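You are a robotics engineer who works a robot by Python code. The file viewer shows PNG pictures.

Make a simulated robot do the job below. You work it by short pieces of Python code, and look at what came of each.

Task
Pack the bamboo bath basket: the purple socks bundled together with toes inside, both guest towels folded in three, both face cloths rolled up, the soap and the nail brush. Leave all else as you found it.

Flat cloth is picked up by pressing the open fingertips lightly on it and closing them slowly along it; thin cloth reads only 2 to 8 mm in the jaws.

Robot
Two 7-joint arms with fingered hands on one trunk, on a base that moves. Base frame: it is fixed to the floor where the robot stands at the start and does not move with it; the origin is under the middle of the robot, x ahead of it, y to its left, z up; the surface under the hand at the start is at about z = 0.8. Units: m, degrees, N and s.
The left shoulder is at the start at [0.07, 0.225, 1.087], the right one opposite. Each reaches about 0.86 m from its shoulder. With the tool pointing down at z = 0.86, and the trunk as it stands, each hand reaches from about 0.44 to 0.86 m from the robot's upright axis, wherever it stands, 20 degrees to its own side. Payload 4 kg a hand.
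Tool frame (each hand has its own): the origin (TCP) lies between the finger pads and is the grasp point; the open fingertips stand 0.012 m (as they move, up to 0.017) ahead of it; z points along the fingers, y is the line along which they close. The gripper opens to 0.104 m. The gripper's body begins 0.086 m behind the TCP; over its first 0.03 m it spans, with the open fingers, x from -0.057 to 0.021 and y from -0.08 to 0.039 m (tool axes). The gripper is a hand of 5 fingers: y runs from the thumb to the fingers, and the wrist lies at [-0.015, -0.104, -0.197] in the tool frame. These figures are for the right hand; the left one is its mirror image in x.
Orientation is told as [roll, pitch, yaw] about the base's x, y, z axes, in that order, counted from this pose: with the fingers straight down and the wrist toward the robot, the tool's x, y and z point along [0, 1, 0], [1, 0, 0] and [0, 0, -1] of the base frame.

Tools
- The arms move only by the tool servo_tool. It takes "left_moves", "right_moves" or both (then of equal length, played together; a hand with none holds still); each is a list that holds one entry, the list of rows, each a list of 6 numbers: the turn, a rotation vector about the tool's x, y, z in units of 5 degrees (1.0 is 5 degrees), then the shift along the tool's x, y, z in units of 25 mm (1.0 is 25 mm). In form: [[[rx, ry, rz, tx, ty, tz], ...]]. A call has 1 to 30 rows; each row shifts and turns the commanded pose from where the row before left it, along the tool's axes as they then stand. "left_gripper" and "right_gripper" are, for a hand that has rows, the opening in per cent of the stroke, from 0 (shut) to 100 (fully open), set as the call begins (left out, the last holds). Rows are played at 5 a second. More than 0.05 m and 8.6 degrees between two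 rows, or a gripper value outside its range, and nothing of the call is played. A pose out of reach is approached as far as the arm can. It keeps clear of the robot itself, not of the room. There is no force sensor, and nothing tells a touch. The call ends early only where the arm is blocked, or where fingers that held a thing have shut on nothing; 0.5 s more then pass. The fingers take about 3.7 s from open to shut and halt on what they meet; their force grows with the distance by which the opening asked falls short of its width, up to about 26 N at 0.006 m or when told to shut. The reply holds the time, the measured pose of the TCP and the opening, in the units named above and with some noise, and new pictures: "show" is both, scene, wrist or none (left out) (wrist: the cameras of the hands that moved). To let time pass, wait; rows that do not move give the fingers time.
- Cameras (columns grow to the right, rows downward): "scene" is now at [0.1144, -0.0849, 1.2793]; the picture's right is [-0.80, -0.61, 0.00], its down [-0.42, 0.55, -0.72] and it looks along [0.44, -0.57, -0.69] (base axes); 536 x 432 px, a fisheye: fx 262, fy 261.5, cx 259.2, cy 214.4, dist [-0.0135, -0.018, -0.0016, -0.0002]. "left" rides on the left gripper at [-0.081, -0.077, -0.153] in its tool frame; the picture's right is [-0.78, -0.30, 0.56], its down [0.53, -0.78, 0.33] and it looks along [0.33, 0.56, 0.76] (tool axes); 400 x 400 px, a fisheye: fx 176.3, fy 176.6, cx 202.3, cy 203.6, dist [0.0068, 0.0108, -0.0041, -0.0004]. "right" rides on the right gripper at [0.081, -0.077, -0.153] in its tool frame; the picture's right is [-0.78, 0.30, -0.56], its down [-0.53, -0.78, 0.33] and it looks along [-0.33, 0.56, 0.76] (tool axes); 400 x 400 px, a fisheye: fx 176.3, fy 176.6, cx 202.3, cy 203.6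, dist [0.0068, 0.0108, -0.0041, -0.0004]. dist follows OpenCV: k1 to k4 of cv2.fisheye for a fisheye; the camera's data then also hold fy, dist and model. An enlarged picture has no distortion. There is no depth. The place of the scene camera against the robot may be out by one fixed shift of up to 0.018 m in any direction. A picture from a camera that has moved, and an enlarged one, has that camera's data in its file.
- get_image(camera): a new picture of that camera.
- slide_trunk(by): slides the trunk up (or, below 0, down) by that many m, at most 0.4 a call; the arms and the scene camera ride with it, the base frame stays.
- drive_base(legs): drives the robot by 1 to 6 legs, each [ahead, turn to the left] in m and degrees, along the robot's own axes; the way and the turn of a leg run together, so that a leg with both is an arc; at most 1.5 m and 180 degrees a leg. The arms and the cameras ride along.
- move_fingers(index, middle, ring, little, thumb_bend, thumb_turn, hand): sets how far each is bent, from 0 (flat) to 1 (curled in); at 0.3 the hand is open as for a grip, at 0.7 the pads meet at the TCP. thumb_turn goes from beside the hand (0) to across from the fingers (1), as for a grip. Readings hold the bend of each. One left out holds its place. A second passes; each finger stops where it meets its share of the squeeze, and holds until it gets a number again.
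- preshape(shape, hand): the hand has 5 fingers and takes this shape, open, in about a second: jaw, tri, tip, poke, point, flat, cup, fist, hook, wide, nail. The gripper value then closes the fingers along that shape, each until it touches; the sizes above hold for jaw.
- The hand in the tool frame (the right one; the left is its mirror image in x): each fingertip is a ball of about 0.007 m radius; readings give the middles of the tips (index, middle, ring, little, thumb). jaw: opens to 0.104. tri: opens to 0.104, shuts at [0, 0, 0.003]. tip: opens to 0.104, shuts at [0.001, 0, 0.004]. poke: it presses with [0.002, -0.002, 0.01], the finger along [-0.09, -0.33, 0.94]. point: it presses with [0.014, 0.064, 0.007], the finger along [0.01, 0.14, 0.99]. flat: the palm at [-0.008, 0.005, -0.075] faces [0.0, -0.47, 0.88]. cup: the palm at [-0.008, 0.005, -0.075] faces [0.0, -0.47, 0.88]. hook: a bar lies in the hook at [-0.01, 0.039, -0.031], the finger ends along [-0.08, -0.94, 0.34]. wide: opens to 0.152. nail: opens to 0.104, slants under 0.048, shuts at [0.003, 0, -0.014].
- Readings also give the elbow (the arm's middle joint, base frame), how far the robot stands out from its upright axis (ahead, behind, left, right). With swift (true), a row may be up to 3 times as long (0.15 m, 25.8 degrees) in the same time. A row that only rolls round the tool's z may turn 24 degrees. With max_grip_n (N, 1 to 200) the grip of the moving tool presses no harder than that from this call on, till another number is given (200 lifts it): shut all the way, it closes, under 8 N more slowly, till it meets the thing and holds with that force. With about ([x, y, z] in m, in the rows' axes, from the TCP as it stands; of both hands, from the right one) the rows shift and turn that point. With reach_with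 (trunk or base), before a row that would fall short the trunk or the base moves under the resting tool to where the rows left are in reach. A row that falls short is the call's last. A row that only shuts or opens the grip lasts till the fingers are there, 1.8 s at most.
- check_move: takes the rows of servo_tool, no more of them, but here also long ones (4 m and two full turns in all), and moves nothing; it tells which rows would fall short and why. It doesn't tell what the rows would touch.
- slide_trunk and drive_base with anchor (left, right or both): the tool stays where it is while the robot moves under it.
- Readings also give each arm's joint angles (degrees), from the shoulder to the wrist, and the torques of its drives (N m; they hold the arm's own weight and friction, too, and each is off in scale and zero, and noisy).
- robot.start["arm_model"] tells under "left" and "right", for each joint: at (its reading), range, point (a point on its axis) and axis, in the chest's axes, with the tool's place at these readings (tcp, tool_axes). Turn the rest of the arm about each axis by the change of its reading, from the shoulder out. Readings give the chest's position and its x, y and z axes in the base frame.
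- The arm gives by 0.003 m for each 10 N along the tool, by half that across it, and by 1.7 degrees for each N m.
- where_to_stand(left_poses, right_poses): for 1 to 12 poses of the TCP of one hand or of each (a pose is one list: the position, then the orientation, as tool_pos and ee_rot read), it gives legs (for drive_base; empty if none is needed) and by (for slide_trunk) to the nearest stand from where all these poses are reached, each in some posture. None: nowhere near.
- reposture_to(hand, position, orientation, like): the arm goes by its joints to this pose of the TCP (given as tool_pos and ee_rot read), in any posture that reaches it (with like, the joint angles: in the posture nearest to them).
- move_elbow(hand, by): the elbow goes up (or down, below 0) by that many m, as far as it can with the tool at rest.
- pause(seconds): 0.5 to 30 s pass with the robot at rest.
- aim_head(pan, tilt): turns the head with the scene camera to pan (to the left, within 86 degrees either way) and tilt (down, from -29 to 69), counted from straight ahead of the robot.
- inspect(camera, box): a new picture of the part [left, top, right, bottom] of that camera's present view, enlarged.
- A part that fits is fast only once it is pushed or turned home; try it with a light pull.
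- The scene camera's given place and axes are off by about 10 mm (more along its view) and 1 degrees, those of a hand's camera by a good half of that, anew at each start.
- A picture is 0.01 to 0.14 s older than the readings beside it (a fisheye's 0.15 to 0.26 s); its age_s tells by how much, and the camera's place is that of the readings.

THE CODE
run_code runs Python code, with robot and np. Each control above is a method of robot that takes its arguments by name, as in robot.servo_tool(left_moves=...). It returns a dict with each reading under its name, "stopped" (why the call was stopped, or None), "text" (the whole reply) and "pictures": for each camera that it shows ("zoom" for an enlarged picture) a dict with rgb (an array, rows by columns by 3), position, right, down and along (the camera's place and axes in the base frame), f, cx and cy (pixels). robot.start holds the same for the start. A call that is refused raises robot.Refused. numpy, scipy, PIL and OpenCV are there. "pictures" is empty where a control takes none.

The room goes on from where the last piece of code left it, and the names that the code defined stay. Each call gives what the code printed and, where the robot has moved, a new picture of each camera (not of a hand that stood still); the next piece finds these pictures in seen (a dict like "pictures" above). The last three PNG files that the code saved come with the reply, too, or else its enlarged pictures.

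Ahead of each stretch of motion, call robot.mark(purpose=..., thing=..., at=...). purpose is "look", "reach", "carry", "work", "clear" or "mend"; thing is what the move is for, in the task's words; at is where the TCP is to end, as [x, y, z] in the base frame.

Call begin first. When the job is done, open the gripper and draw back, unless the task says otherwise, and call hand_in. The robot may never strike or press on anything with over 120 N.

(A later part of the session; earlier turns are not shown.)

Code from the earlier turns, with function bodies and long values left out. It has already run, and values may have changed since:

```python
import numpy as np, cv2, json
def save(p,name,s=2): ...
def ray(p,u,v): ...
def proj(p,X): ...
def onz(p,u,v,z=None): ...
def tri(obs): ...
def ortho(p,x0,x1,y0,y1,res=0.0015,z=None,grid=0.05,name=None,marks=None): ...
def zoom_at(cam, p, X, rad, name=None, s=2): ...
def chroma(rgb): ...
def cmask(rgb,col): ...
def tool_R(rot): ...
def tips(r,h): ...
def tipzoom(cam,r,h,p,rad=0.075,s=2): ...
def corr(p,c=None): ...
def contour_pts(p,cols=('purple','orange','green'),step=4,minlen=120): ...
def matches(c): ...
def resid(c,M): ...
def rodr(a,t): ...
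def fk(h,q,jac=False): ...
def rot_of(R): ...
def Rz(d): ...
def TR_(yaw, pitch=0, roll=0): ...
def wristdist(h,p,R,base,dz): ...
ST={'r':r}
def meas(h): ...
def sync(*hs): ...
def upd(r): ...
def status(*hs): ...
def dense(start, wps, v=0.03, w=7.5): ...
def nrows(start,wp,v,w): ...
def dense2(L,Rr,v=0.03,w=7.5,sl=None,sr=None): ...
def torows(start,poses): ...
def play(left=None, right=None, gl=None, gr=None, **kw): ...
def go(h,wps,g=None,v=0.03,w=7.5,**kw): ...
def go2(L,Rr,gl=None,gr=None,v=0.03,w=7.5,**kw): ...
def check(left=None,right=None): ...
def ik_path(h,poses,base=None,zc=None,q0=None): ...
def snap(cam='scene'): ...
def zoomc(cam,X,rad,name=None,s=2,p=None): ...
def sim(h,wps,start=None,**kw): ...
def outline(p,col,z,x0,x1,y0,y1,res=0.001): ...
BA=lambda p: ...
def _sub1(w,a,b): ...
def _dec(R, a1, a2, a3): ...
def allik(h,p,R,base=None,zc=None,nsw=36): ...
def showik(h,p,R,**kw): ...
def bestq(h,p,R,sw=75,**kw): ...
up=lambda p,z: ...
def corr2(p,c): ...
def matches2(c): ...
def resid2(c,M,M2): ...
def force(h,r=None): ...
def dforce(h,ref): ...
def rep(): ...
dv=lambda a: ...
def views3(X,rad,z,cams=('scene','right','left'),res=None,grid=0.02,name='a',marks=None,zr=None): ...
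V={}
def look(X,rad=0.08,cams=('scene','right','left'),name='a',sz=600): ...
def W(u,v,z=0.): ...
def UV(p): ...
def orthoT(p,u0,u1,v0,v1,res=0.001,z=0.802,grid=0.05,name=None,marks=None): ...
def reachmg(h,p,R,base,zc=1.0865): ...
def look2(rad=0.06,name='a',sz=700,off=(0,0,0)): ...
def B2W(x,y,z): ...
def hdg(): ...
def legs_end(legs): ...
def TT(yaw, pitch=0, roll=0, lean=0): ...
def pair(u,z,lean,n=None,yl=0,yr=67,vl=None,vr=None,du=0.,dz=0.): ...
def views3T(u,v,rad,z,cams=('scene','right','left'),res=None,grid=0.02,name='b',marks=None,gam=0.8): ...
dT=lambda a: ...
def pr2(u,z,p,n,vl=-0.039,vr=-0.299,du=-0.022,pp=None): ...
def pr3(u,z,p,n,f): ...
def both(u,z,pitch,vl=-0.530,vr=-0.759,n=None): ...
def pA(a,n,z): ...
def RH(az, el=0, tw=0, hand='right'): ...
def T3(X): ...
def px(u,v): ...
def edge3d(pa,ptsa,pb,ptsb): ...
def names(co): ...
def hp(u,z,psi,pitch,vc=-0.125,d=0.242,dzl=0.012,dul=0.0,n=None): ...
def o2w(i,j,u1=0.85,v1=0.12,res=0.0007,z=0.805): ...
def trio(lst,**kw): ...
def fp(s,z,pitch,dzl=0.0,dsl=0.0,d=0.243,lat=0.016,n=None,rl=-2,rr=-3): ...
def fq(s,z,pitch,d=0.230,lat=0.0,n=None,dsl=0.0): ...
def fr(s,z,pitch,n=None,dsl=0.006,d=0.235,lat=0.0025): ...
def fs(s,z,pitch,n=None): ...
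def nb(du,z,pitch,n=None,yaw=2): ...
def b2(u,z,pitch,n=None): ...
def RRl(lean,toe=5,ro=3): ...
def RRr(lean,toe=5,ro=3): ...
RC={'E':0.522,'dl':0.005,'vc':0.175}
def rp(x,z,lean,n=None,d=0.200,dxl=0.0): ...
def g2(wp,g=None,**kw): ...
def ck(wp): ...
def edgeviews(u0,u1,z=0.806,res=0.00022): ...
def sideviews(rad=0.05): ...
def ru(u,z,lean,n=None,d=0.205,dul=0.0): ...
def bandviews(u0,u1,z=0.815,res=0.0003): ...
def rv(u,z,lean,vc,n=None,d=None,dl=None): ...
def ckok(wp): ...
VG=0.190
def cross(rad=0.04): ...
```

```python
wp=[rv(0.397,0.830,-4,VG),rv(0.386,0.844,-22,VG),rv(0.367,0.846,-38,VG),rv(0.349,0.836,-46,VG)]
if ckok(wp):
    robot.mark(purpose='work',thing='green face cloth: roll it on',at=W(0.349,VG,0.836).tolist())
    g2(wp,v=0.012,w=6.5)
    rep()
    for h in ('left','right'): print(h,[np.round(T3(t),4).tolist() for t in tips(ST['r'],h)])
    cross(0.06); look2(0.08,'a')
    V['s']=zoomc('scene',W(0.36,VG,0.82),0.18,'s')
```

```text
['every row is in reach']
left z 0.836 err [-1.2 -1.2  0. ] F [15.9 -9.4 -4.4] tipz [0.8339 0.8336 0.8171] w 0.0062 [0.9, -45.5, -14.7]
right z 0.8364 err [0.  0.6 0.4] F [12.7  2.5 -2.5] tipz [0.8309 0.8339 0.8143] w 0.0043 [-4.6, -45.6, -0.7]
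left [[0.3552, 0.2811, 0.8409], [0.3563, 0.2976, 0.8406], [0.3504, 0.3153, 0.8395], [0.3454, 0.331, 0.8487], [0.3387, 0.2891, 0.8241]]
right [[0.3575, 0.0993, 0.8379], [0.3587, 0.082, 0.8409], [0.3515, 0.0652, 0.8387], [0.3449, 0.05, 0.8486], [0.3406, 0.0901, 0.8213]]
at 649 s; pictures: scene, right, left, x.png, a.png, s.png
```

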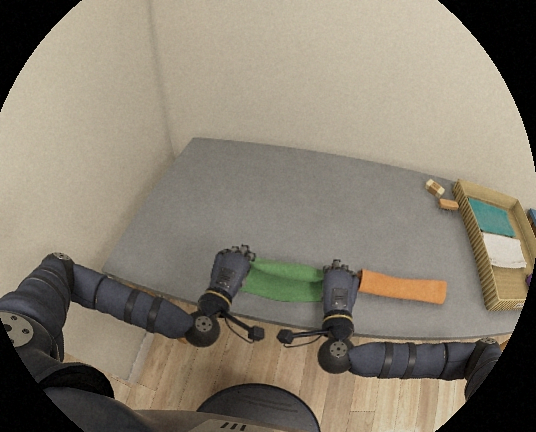

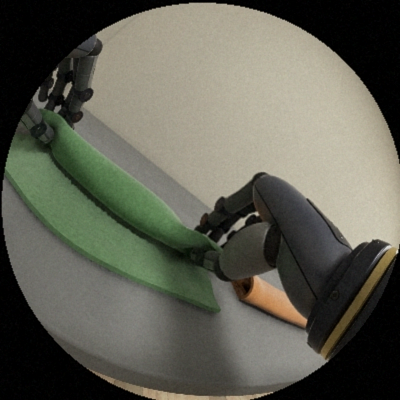

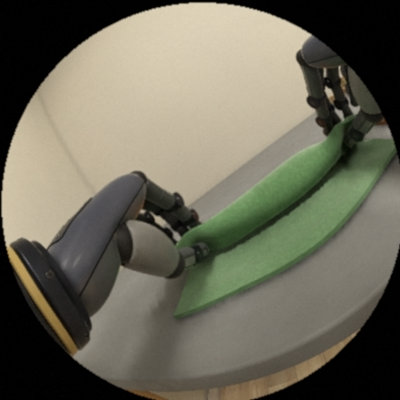

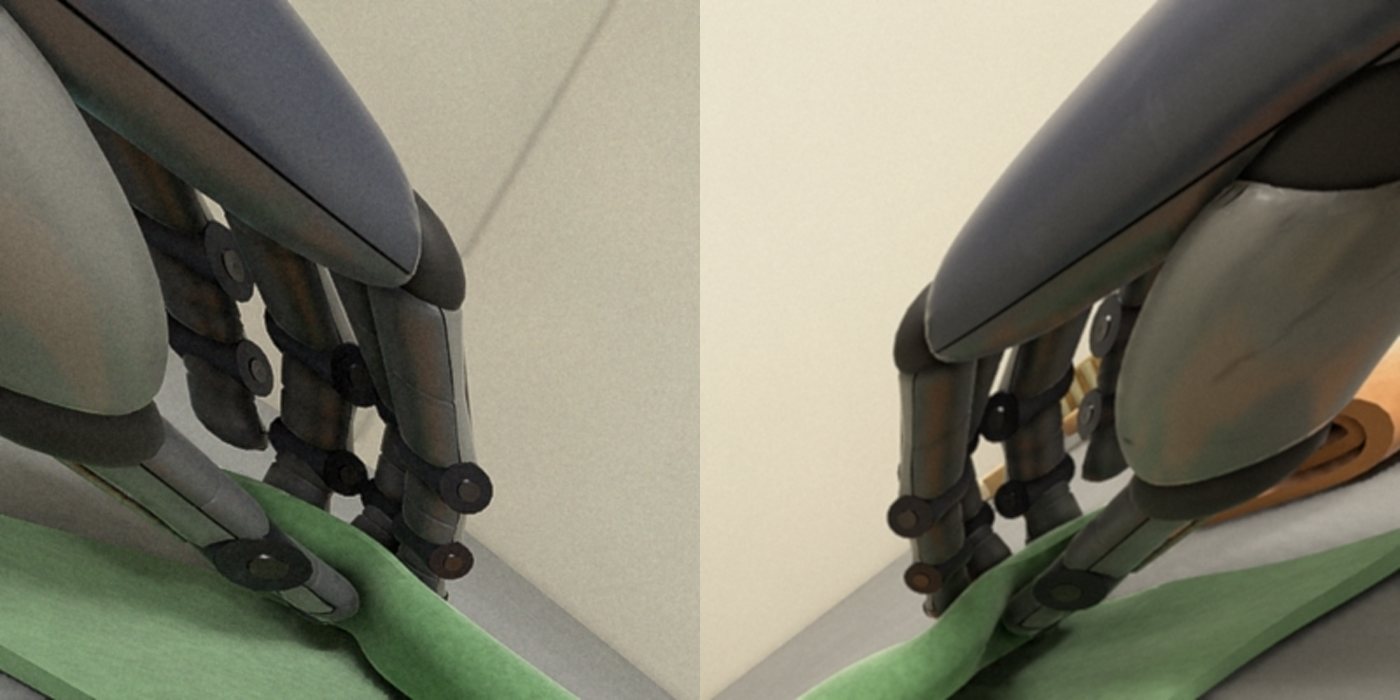

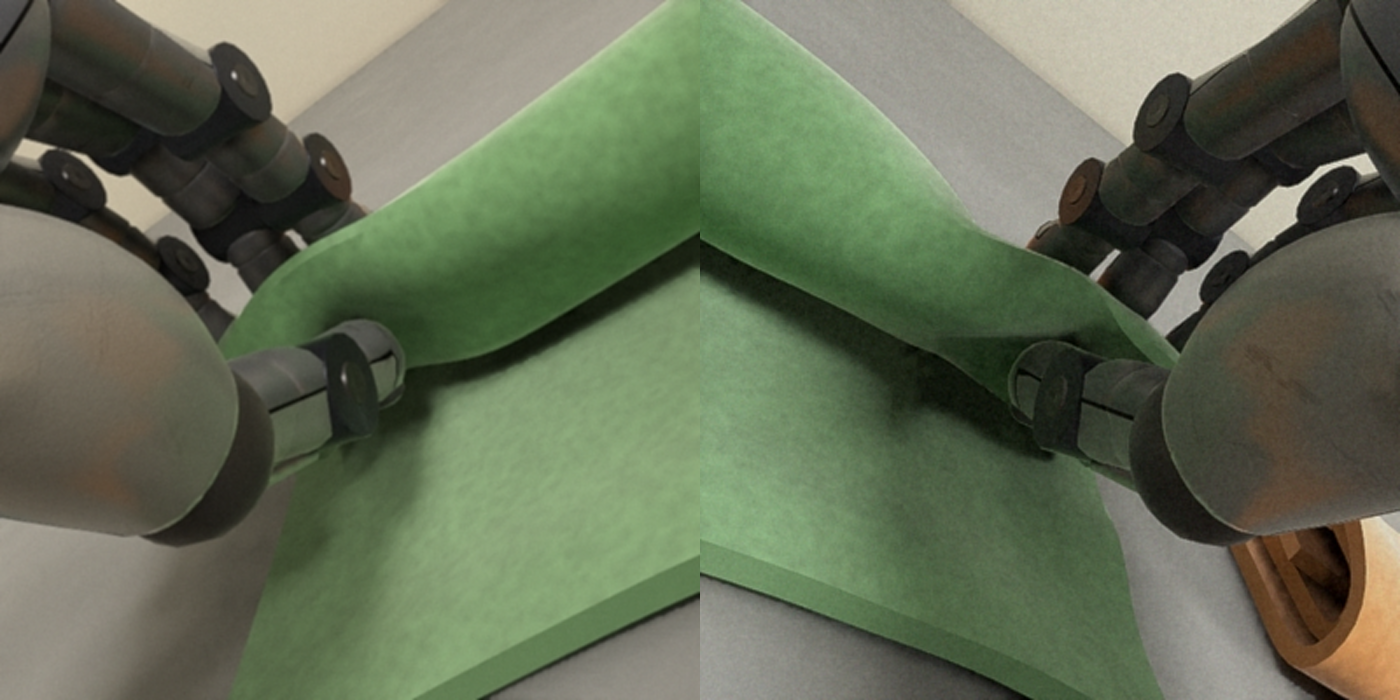

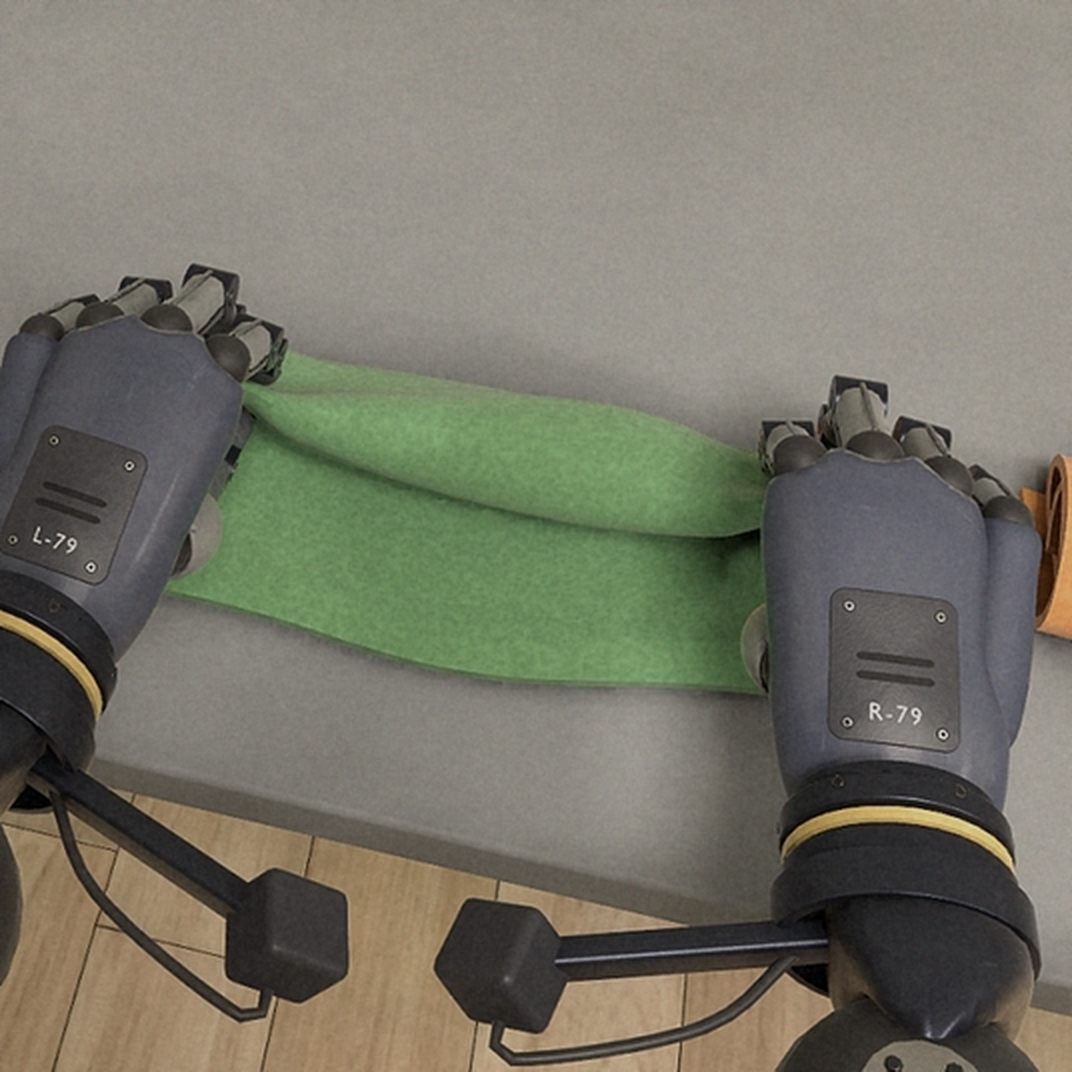

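```python
wp=[rv(0.334,0.834,-46,VG,3)]
wp2=[rv(0.330,0.831,-36,VG,2),rv(0.313,0.8265,-8,VG,5),rv(0.313,0.8265,-8,VG,1)]
if ckok(wp+wp2):
    robot.mark(purpose='work',thing='green face cloth: roll it on',at=W(0.334,VG,0.834).tolist())
    g2(wp)
    V['s']=zoomc('scene',W(0.36,VG,0.82),0.18,'s0')
    robot.mark(purpose='clear',thing='green face cloth roll',at=W(0.313,VG,0.8265).tolist())
    g2(wp2,g=0.040)
    rep()
    for h in ('left','right'): print(h,[np.round(T3(t),4).tolist() for t in tips(ST['r'],h)])
    cross(0.06); bandviews(0.23,0.43,z=0.815)
```

```text
['every row is in reach']
left z 0.8265 err [-1.2 -0.7  0. ] F [ 9.4 -6.  -1. ] tipz [0.8198 0.8185 0.8125] w 0.0382 [-3.7, -7.9, -12.4]
right z 0.8277 err [-0.4  0.4  1.2] F [6.  0.9 0.5] tipz [0.8199 0.8206 0.8139] w 0.0394 [-0.7, -7.7, -2.6]
left [[0.3363, 0.2796, 0.8268], [0.3383, 0.2965, 0.8255], [0.3397, 0.3135, 0.8281], [0.3414, 0.3295, 0.84], [0.2827, 0.2895, 0.8195]]
right [[0.3393, 0.0999, 0.8269], [0.341, 0.0825, 0.8276], [0.3429, 0.067, 0.8313], [0.3434, 0.0512, 0.8441], [0.2856, 0.0896, 0.8209]]
at 652 s; pictures: scene, right, left, s0.png, x.png, bv.png
```

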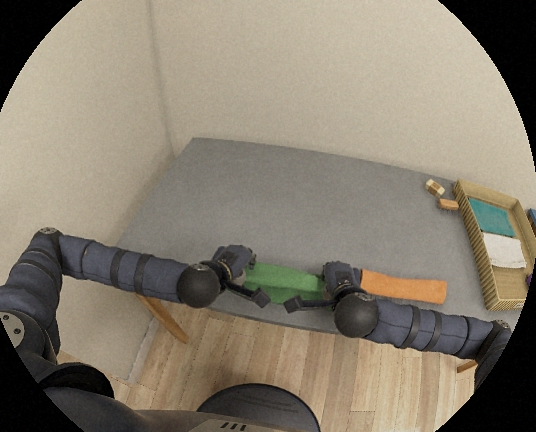

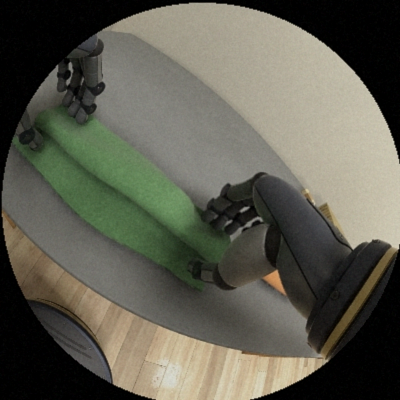

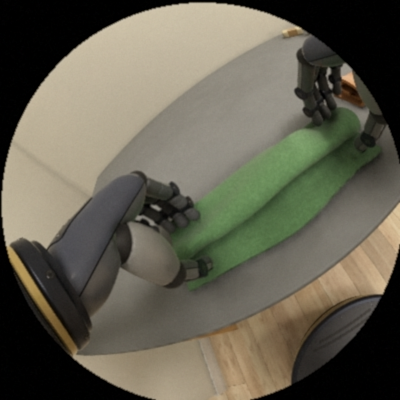

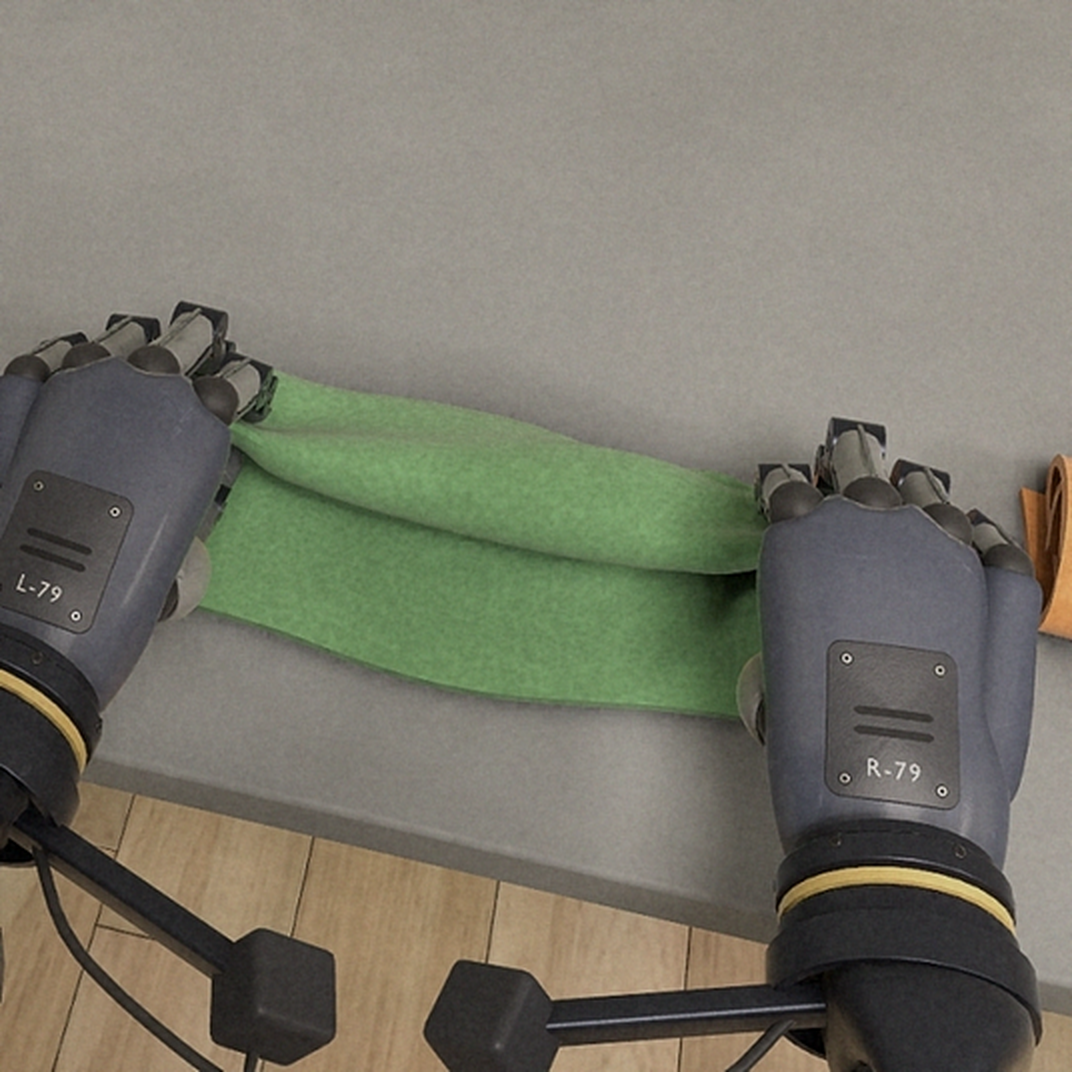

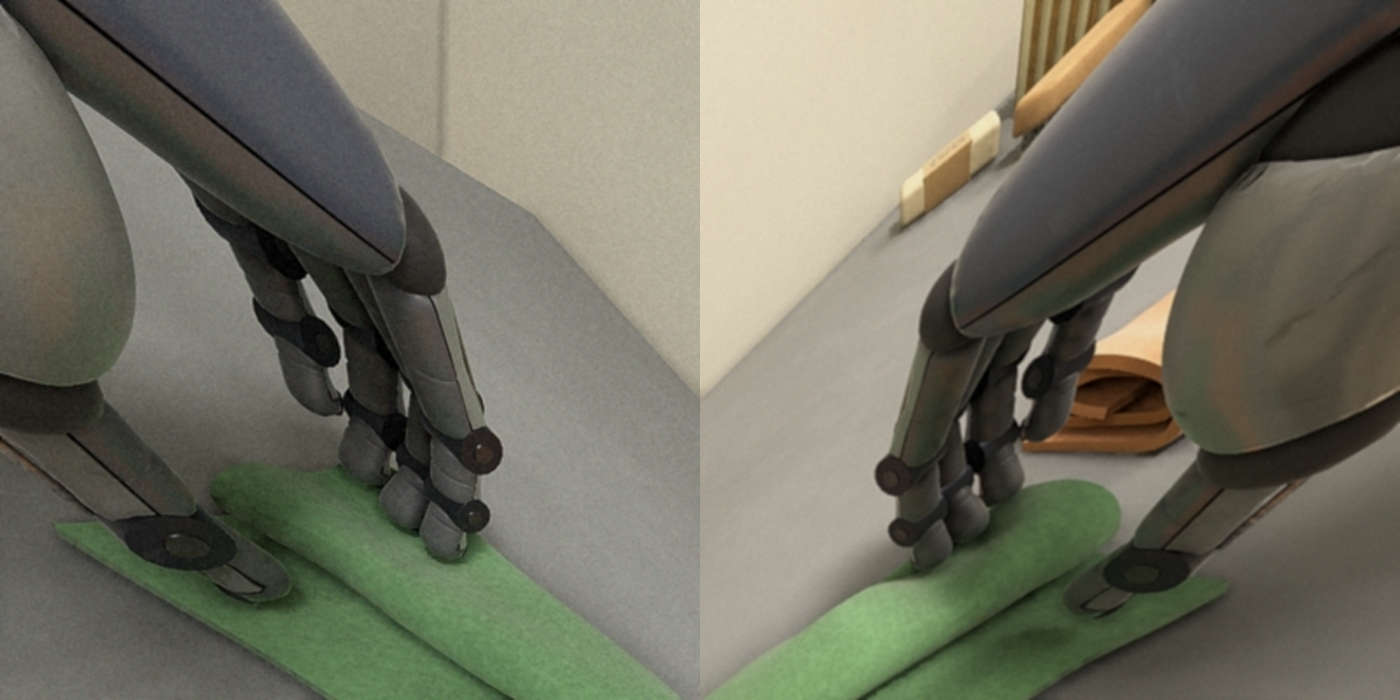

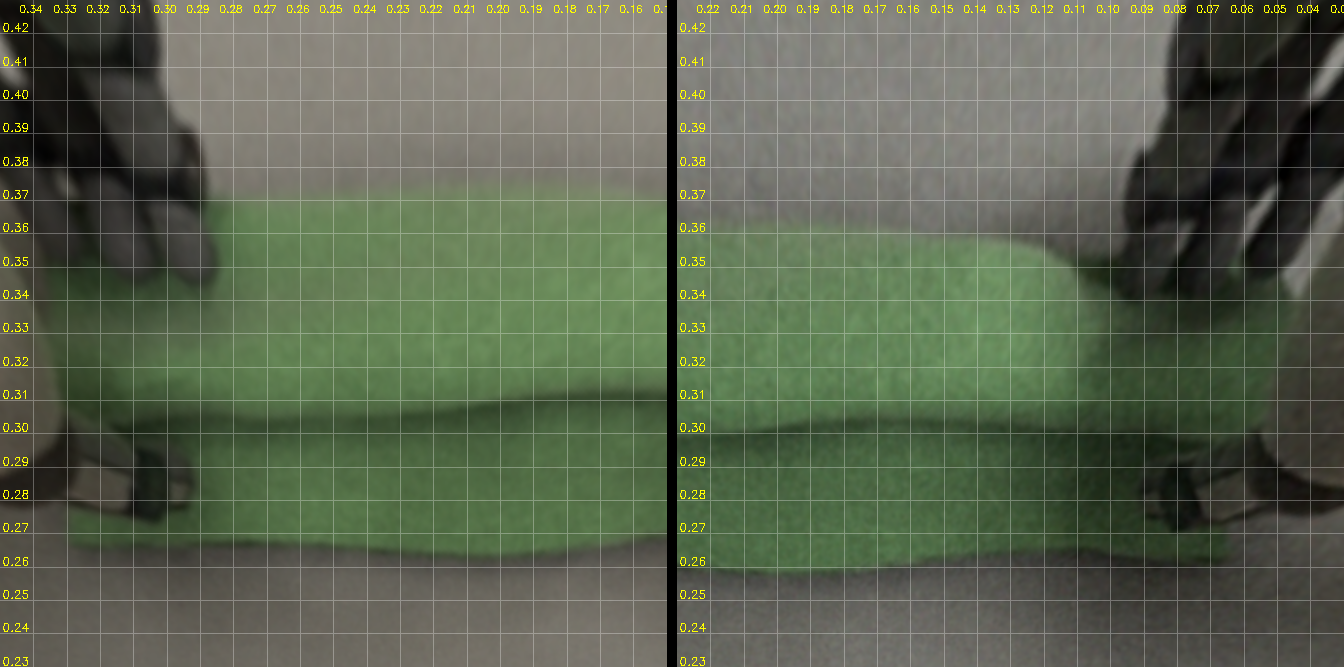

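```python
robot.mark(purpose='reach',thing='green face cloth roll',at=W(0.345,VG,0.856).tolist())
g2([rv(0.312,0.846,-4,VG,2),rv(0.326,0.859,3,VG,2),rv(0.345,0.856,8,VG,2)],g=0.044)
ref={h:force(h)[1] for h in ('left','right')}
look2(0.09,'a',off=(0,0,-0.02)); bandviews(0.23,0.43,z=0.817)
V['s']=zoomc('scene',W(0.33,VG,0.82),0.18,'s')
```

```text
at 654 s; pictures: scene, right, left, a.png, bv.png, s.png
```

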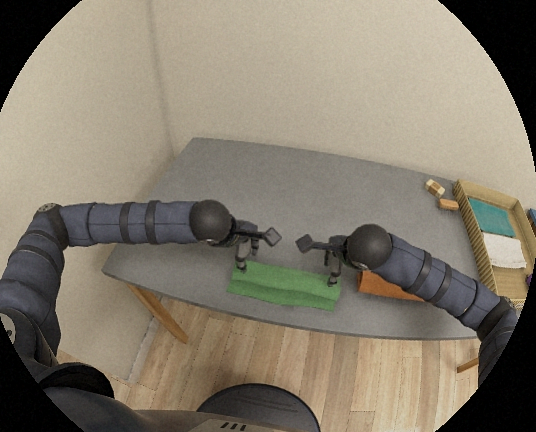

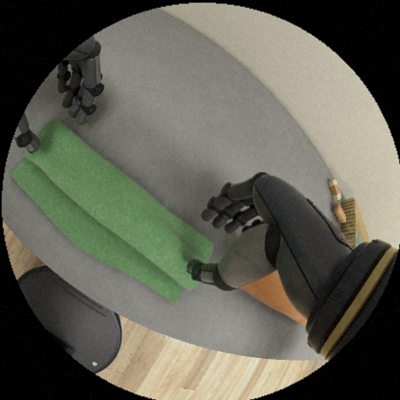

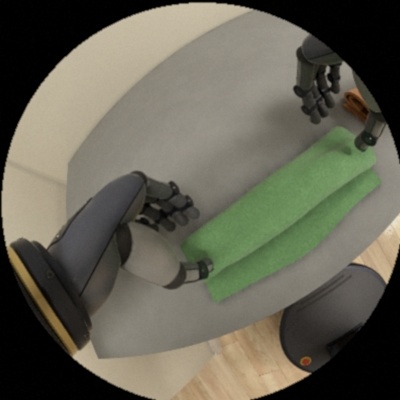

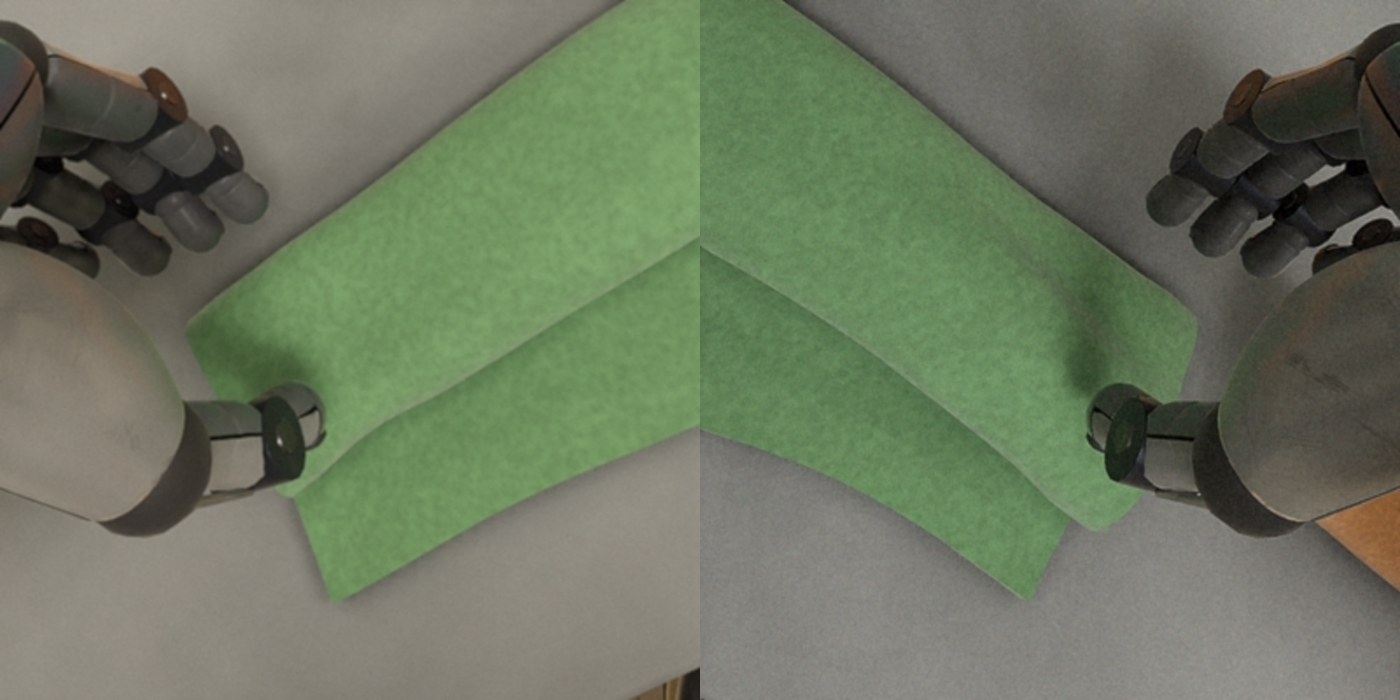

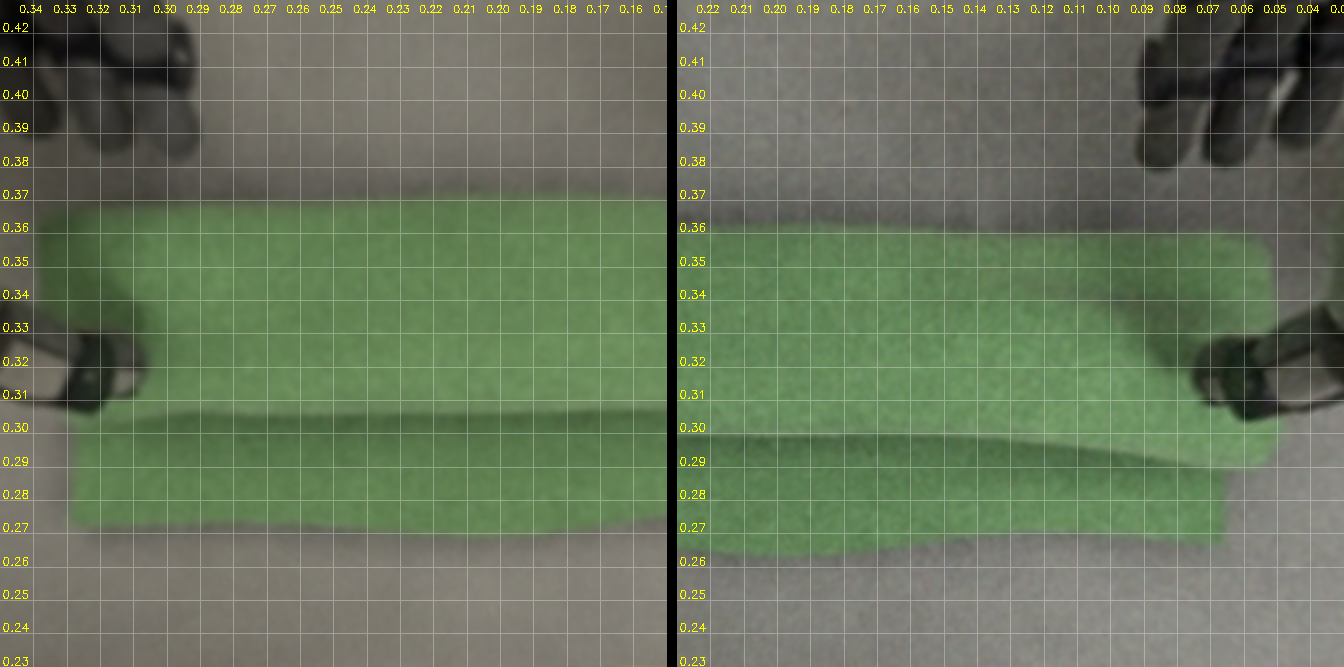

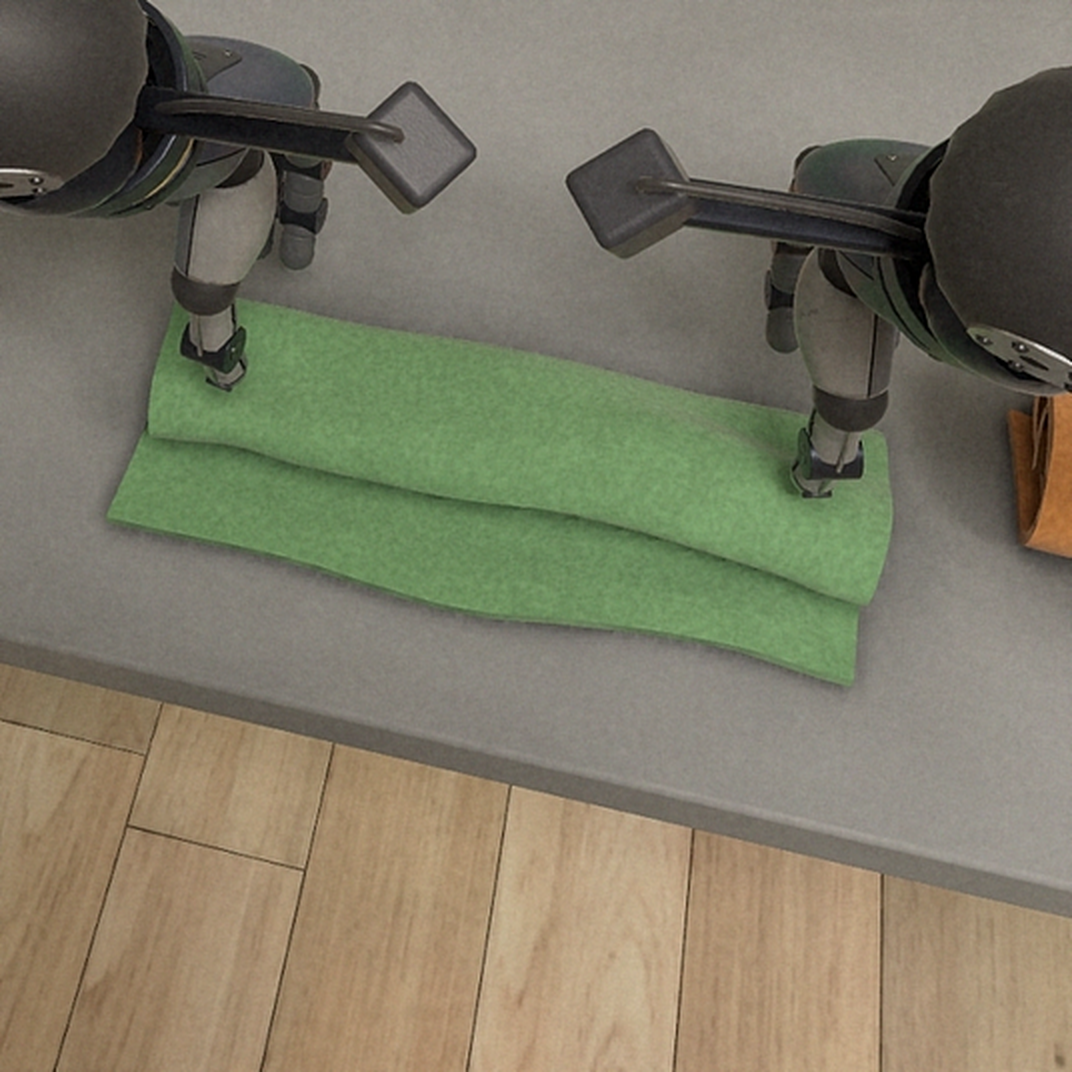

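```python
RC['dl']=0.003
robot.mark(purpose='reach',thing='green face cloth roll',at=W(0.343,VG,0.8145).tolist())
g2([rv(0.343,0.842,8,VG,2),rv(0.343,0.825,7,VG,2),rv(0.343,0.8145,7,VG,2)],g=0.049)
rep()
for h in ('left','right'): print(h,[np.round(T3(t),4).tolist() for t in tips(ST['r'],h)])
cross(0.055)
```

```text
left z 0.8171 err [-0.9 -0.5  2.6] F [-1.2  1.4  5.2] tipz [0.8023 0.8021 0.8115] w 0.0488 [-5.0, 6.9, -12.5]
right z 0.817 err [-0.1  0.3  2.5] F [0.1 0.2 2.7] tipz [0.8023 0.8017 0.811 ] w 0.0484 [0.8, 7.0, -2.5]
left [[0.375, 0.2793, 0.8093], [0.3765, 0.2959, 0.8091], [0.3786, 0.3139, 0.8109], [0.3832, 0.328, 0.822], [0.3131, 0.2917, 0.8185]]
right [[0.3723, 0.1005, 0.8093], [0.3748, 0.0832, 0.8087], [0.3772, 0.0674, 0.8133], [0.3816, 0.0513, 0.8243], [0.3099, 0.0865, 0.818]]
at 655 s; pictures: scene, right, left, x.png
```

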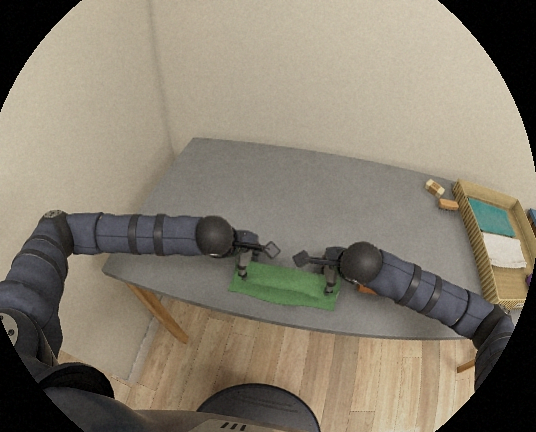

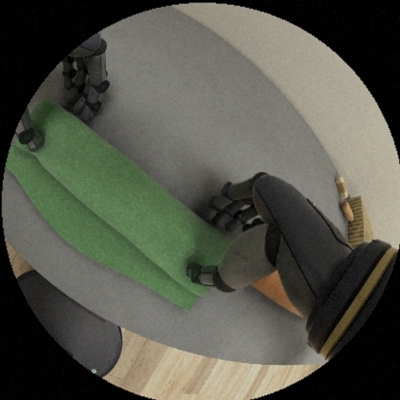

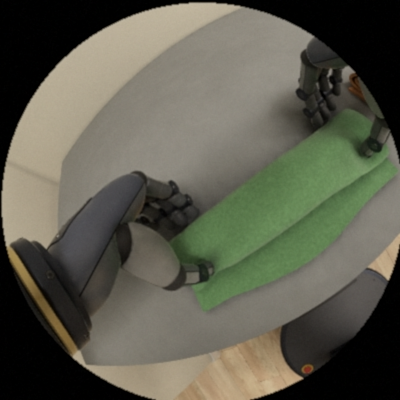

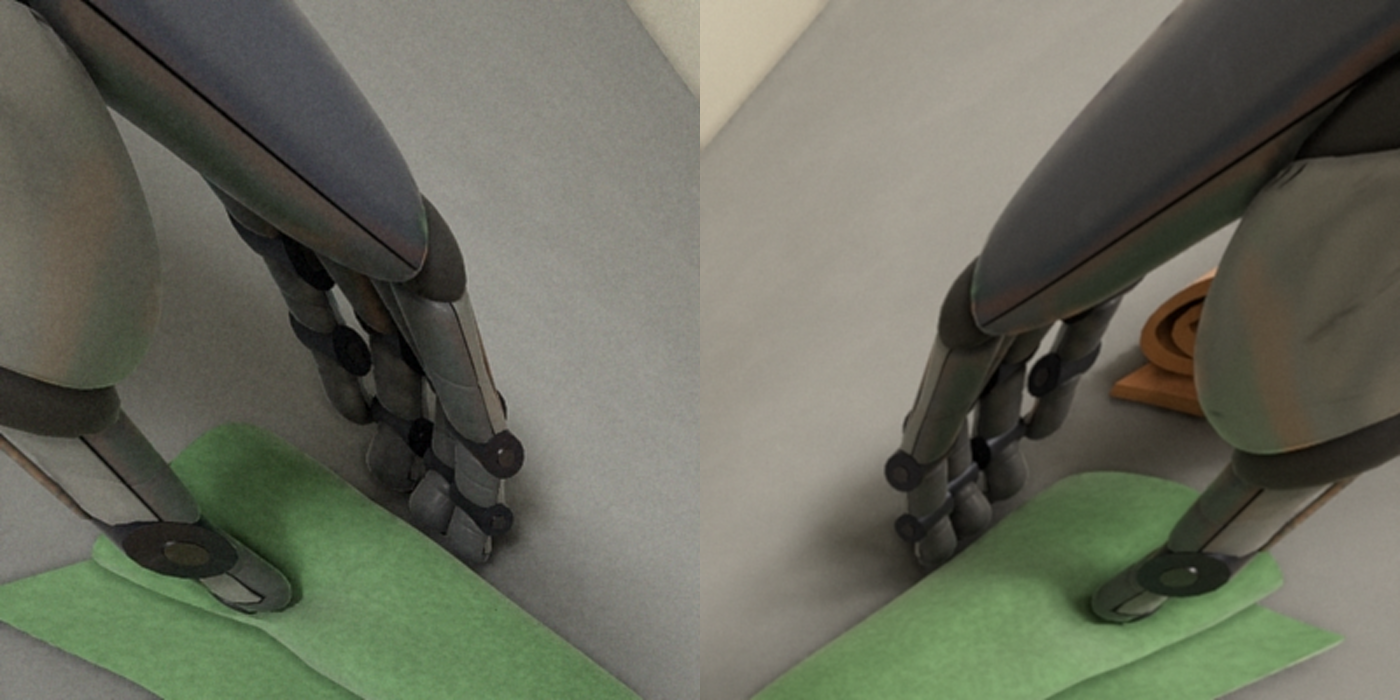

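```python
robot.mark(purpose='work',thing='green face cloth: grip the roll',at=W(0.327,VG,0.8148).tolist())
g2([rv(0.327,0.8148,13,VG,7),rv(0.327,0.8148,13,VG,1)],g=0.016)
rep()
for h in ('left','right'): print(h,[np.round(T3(t),4).tolist() for t in tips(ST['r'],h)])
cross(0.055)
V['s']=zoomc('scene',W(0.32,VG,0.82),0.18,'s')
```

```text
left z 0.8173 err [ 0.1 -1.7  2.5] F [0.3 0.  5.5] tipz [0.8053 0.8025 0.811 ] w 0.0109 [-5.4, 12.9, -12.7]
right z 0.8177 err [0.5 0.2 2.9] F [1.5 0.3 3.3] tipz [0.8037 0.8039 0.811 ] w 0.0125 [1.5, 12.9, -2.4]
left [[0.3388, 0.2802, 0.8123], [0.3413, 0.2961, 0.8095], [0.3366, 0.3145, 0.8137], [0.3414, 0.3297, 0.8237], [0.3127, 0.2873, 0.818]]
right [[0.3399, 0.099, 0.8107], [0.3398, 0.0817, 0.8109], [0.3369, 0.0653, 0.8144], [0.3434, 0.0492, 0.8263], [0.3134, 0.0911, 0.818]]
at 657 s; pictures: scene, right, left, x.png, s.png
```

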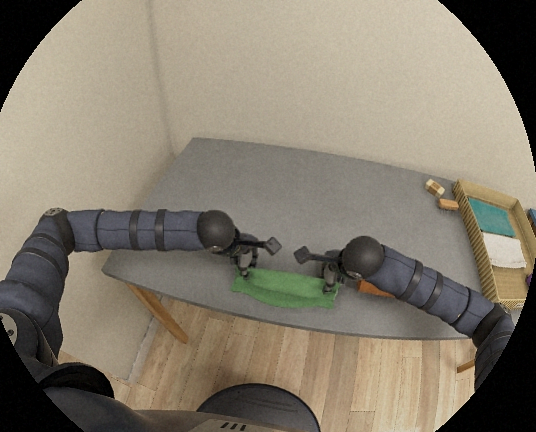

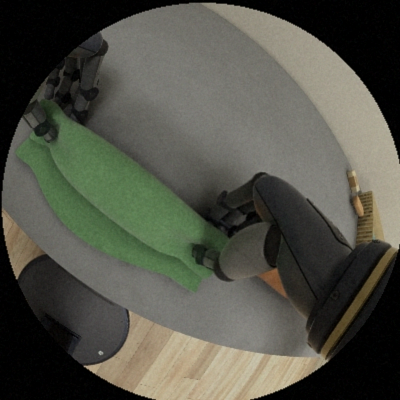

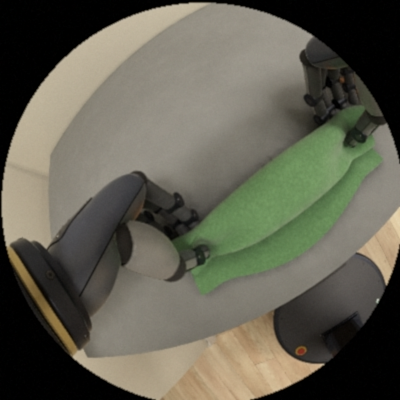

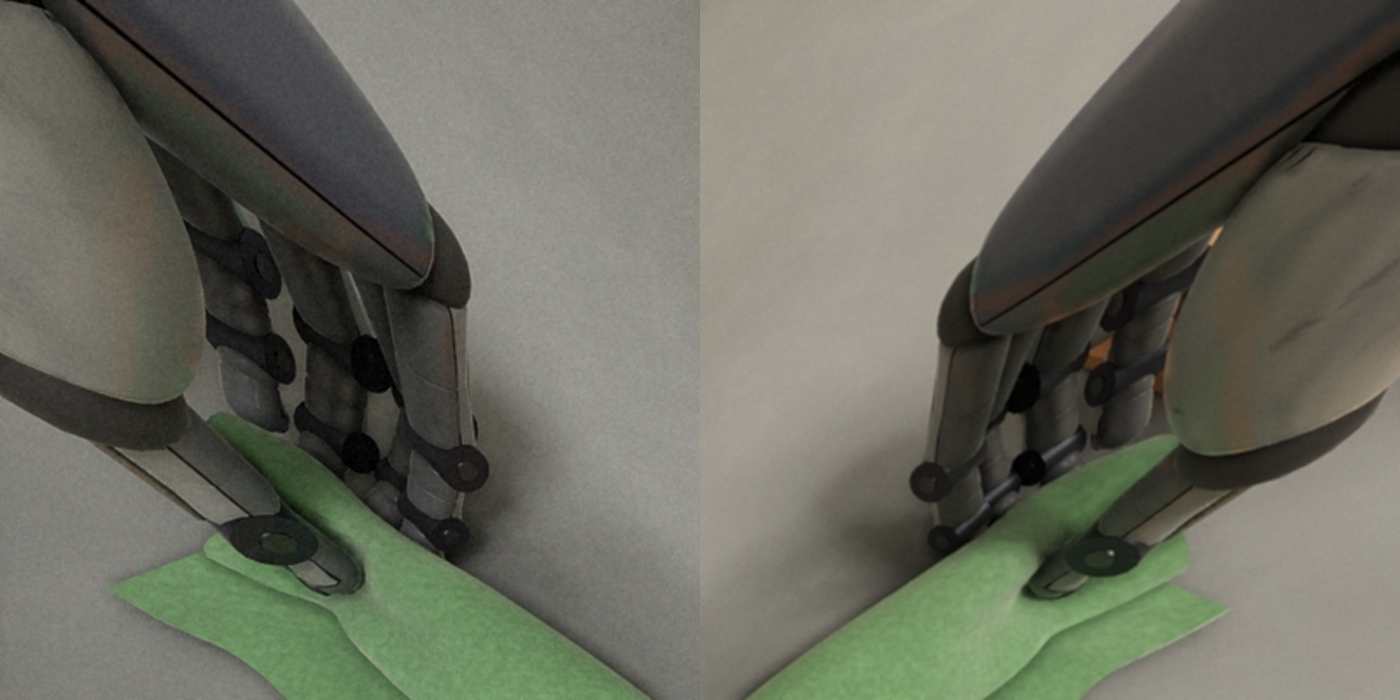

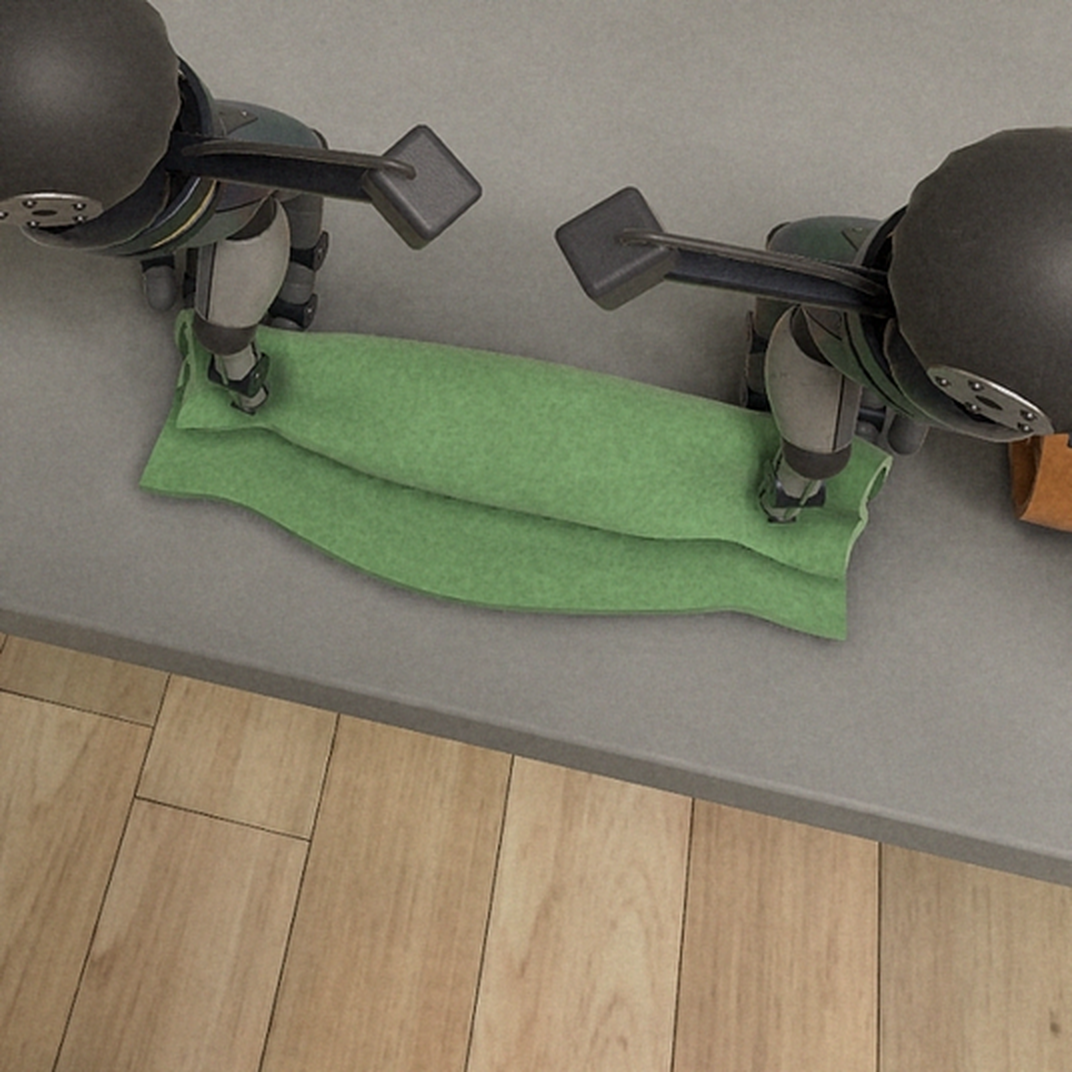

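```python
wp=[rv(0.335,0.8195,13,VG,1),rv(0.400,0.820,13,VG,4),rv(0.398,0.832,-4,VG),rv(0.387,0.844,-22,VG),rv(0.369,0.845,-38,VG),rv(0.352,0.836,-46,VG)]
if ckok(wp):
    robot.mark(purpose='work',thing='green face cloth: last turn',at=W(0.352,VG,0.836).tolist())
    g2(wp,v=0.012,w=6.5)
    rep()
    for h in ('left','right'): print(h,[np.round(T3(t),4).tolist() for t in tips(ST['r'],h)])
    cross(0.06); look2(0.08,'a')
    V['s']=zoomc('scene',W(0.36,VG,0.82),0.18,'s')
```

```text
['every row is in reach']
left z 0.8359 err [-1.4 -0.8 -0.1] F [10.5 -6.4 -3.5] tipz [0.8309 0.8327 0.8145] w 0.0066 [0.9, -45.5, -14.4]
right z 0.8363 err [-0.5  0.2  0.3] F [ 8.4  1.1 -2.2] tipz [0.8348 0.8348 0.8159] w 0.0101 [-4.8, -45.5, -0.7]
left [[0.3617, 0.2808, 0.8379], [0.3655, 0.2977, 0.8397], [0.3589, 0.3141, 0.8371], [0.3521, 0.3297, 0.8473], [0.3435, 0.2893, 0.8215]]
right [[0.3638, 0.0985, 0.8418], [0.3627, 0.0817, 0.8418], [0.3576, 0.0634, 0.842], [0.3513, 0.0493, 0.8528], [0.3419, 0.0897, 0.8229]]
at 661 s; pictures: scene, right, left, x.png, a.png, s.png
```

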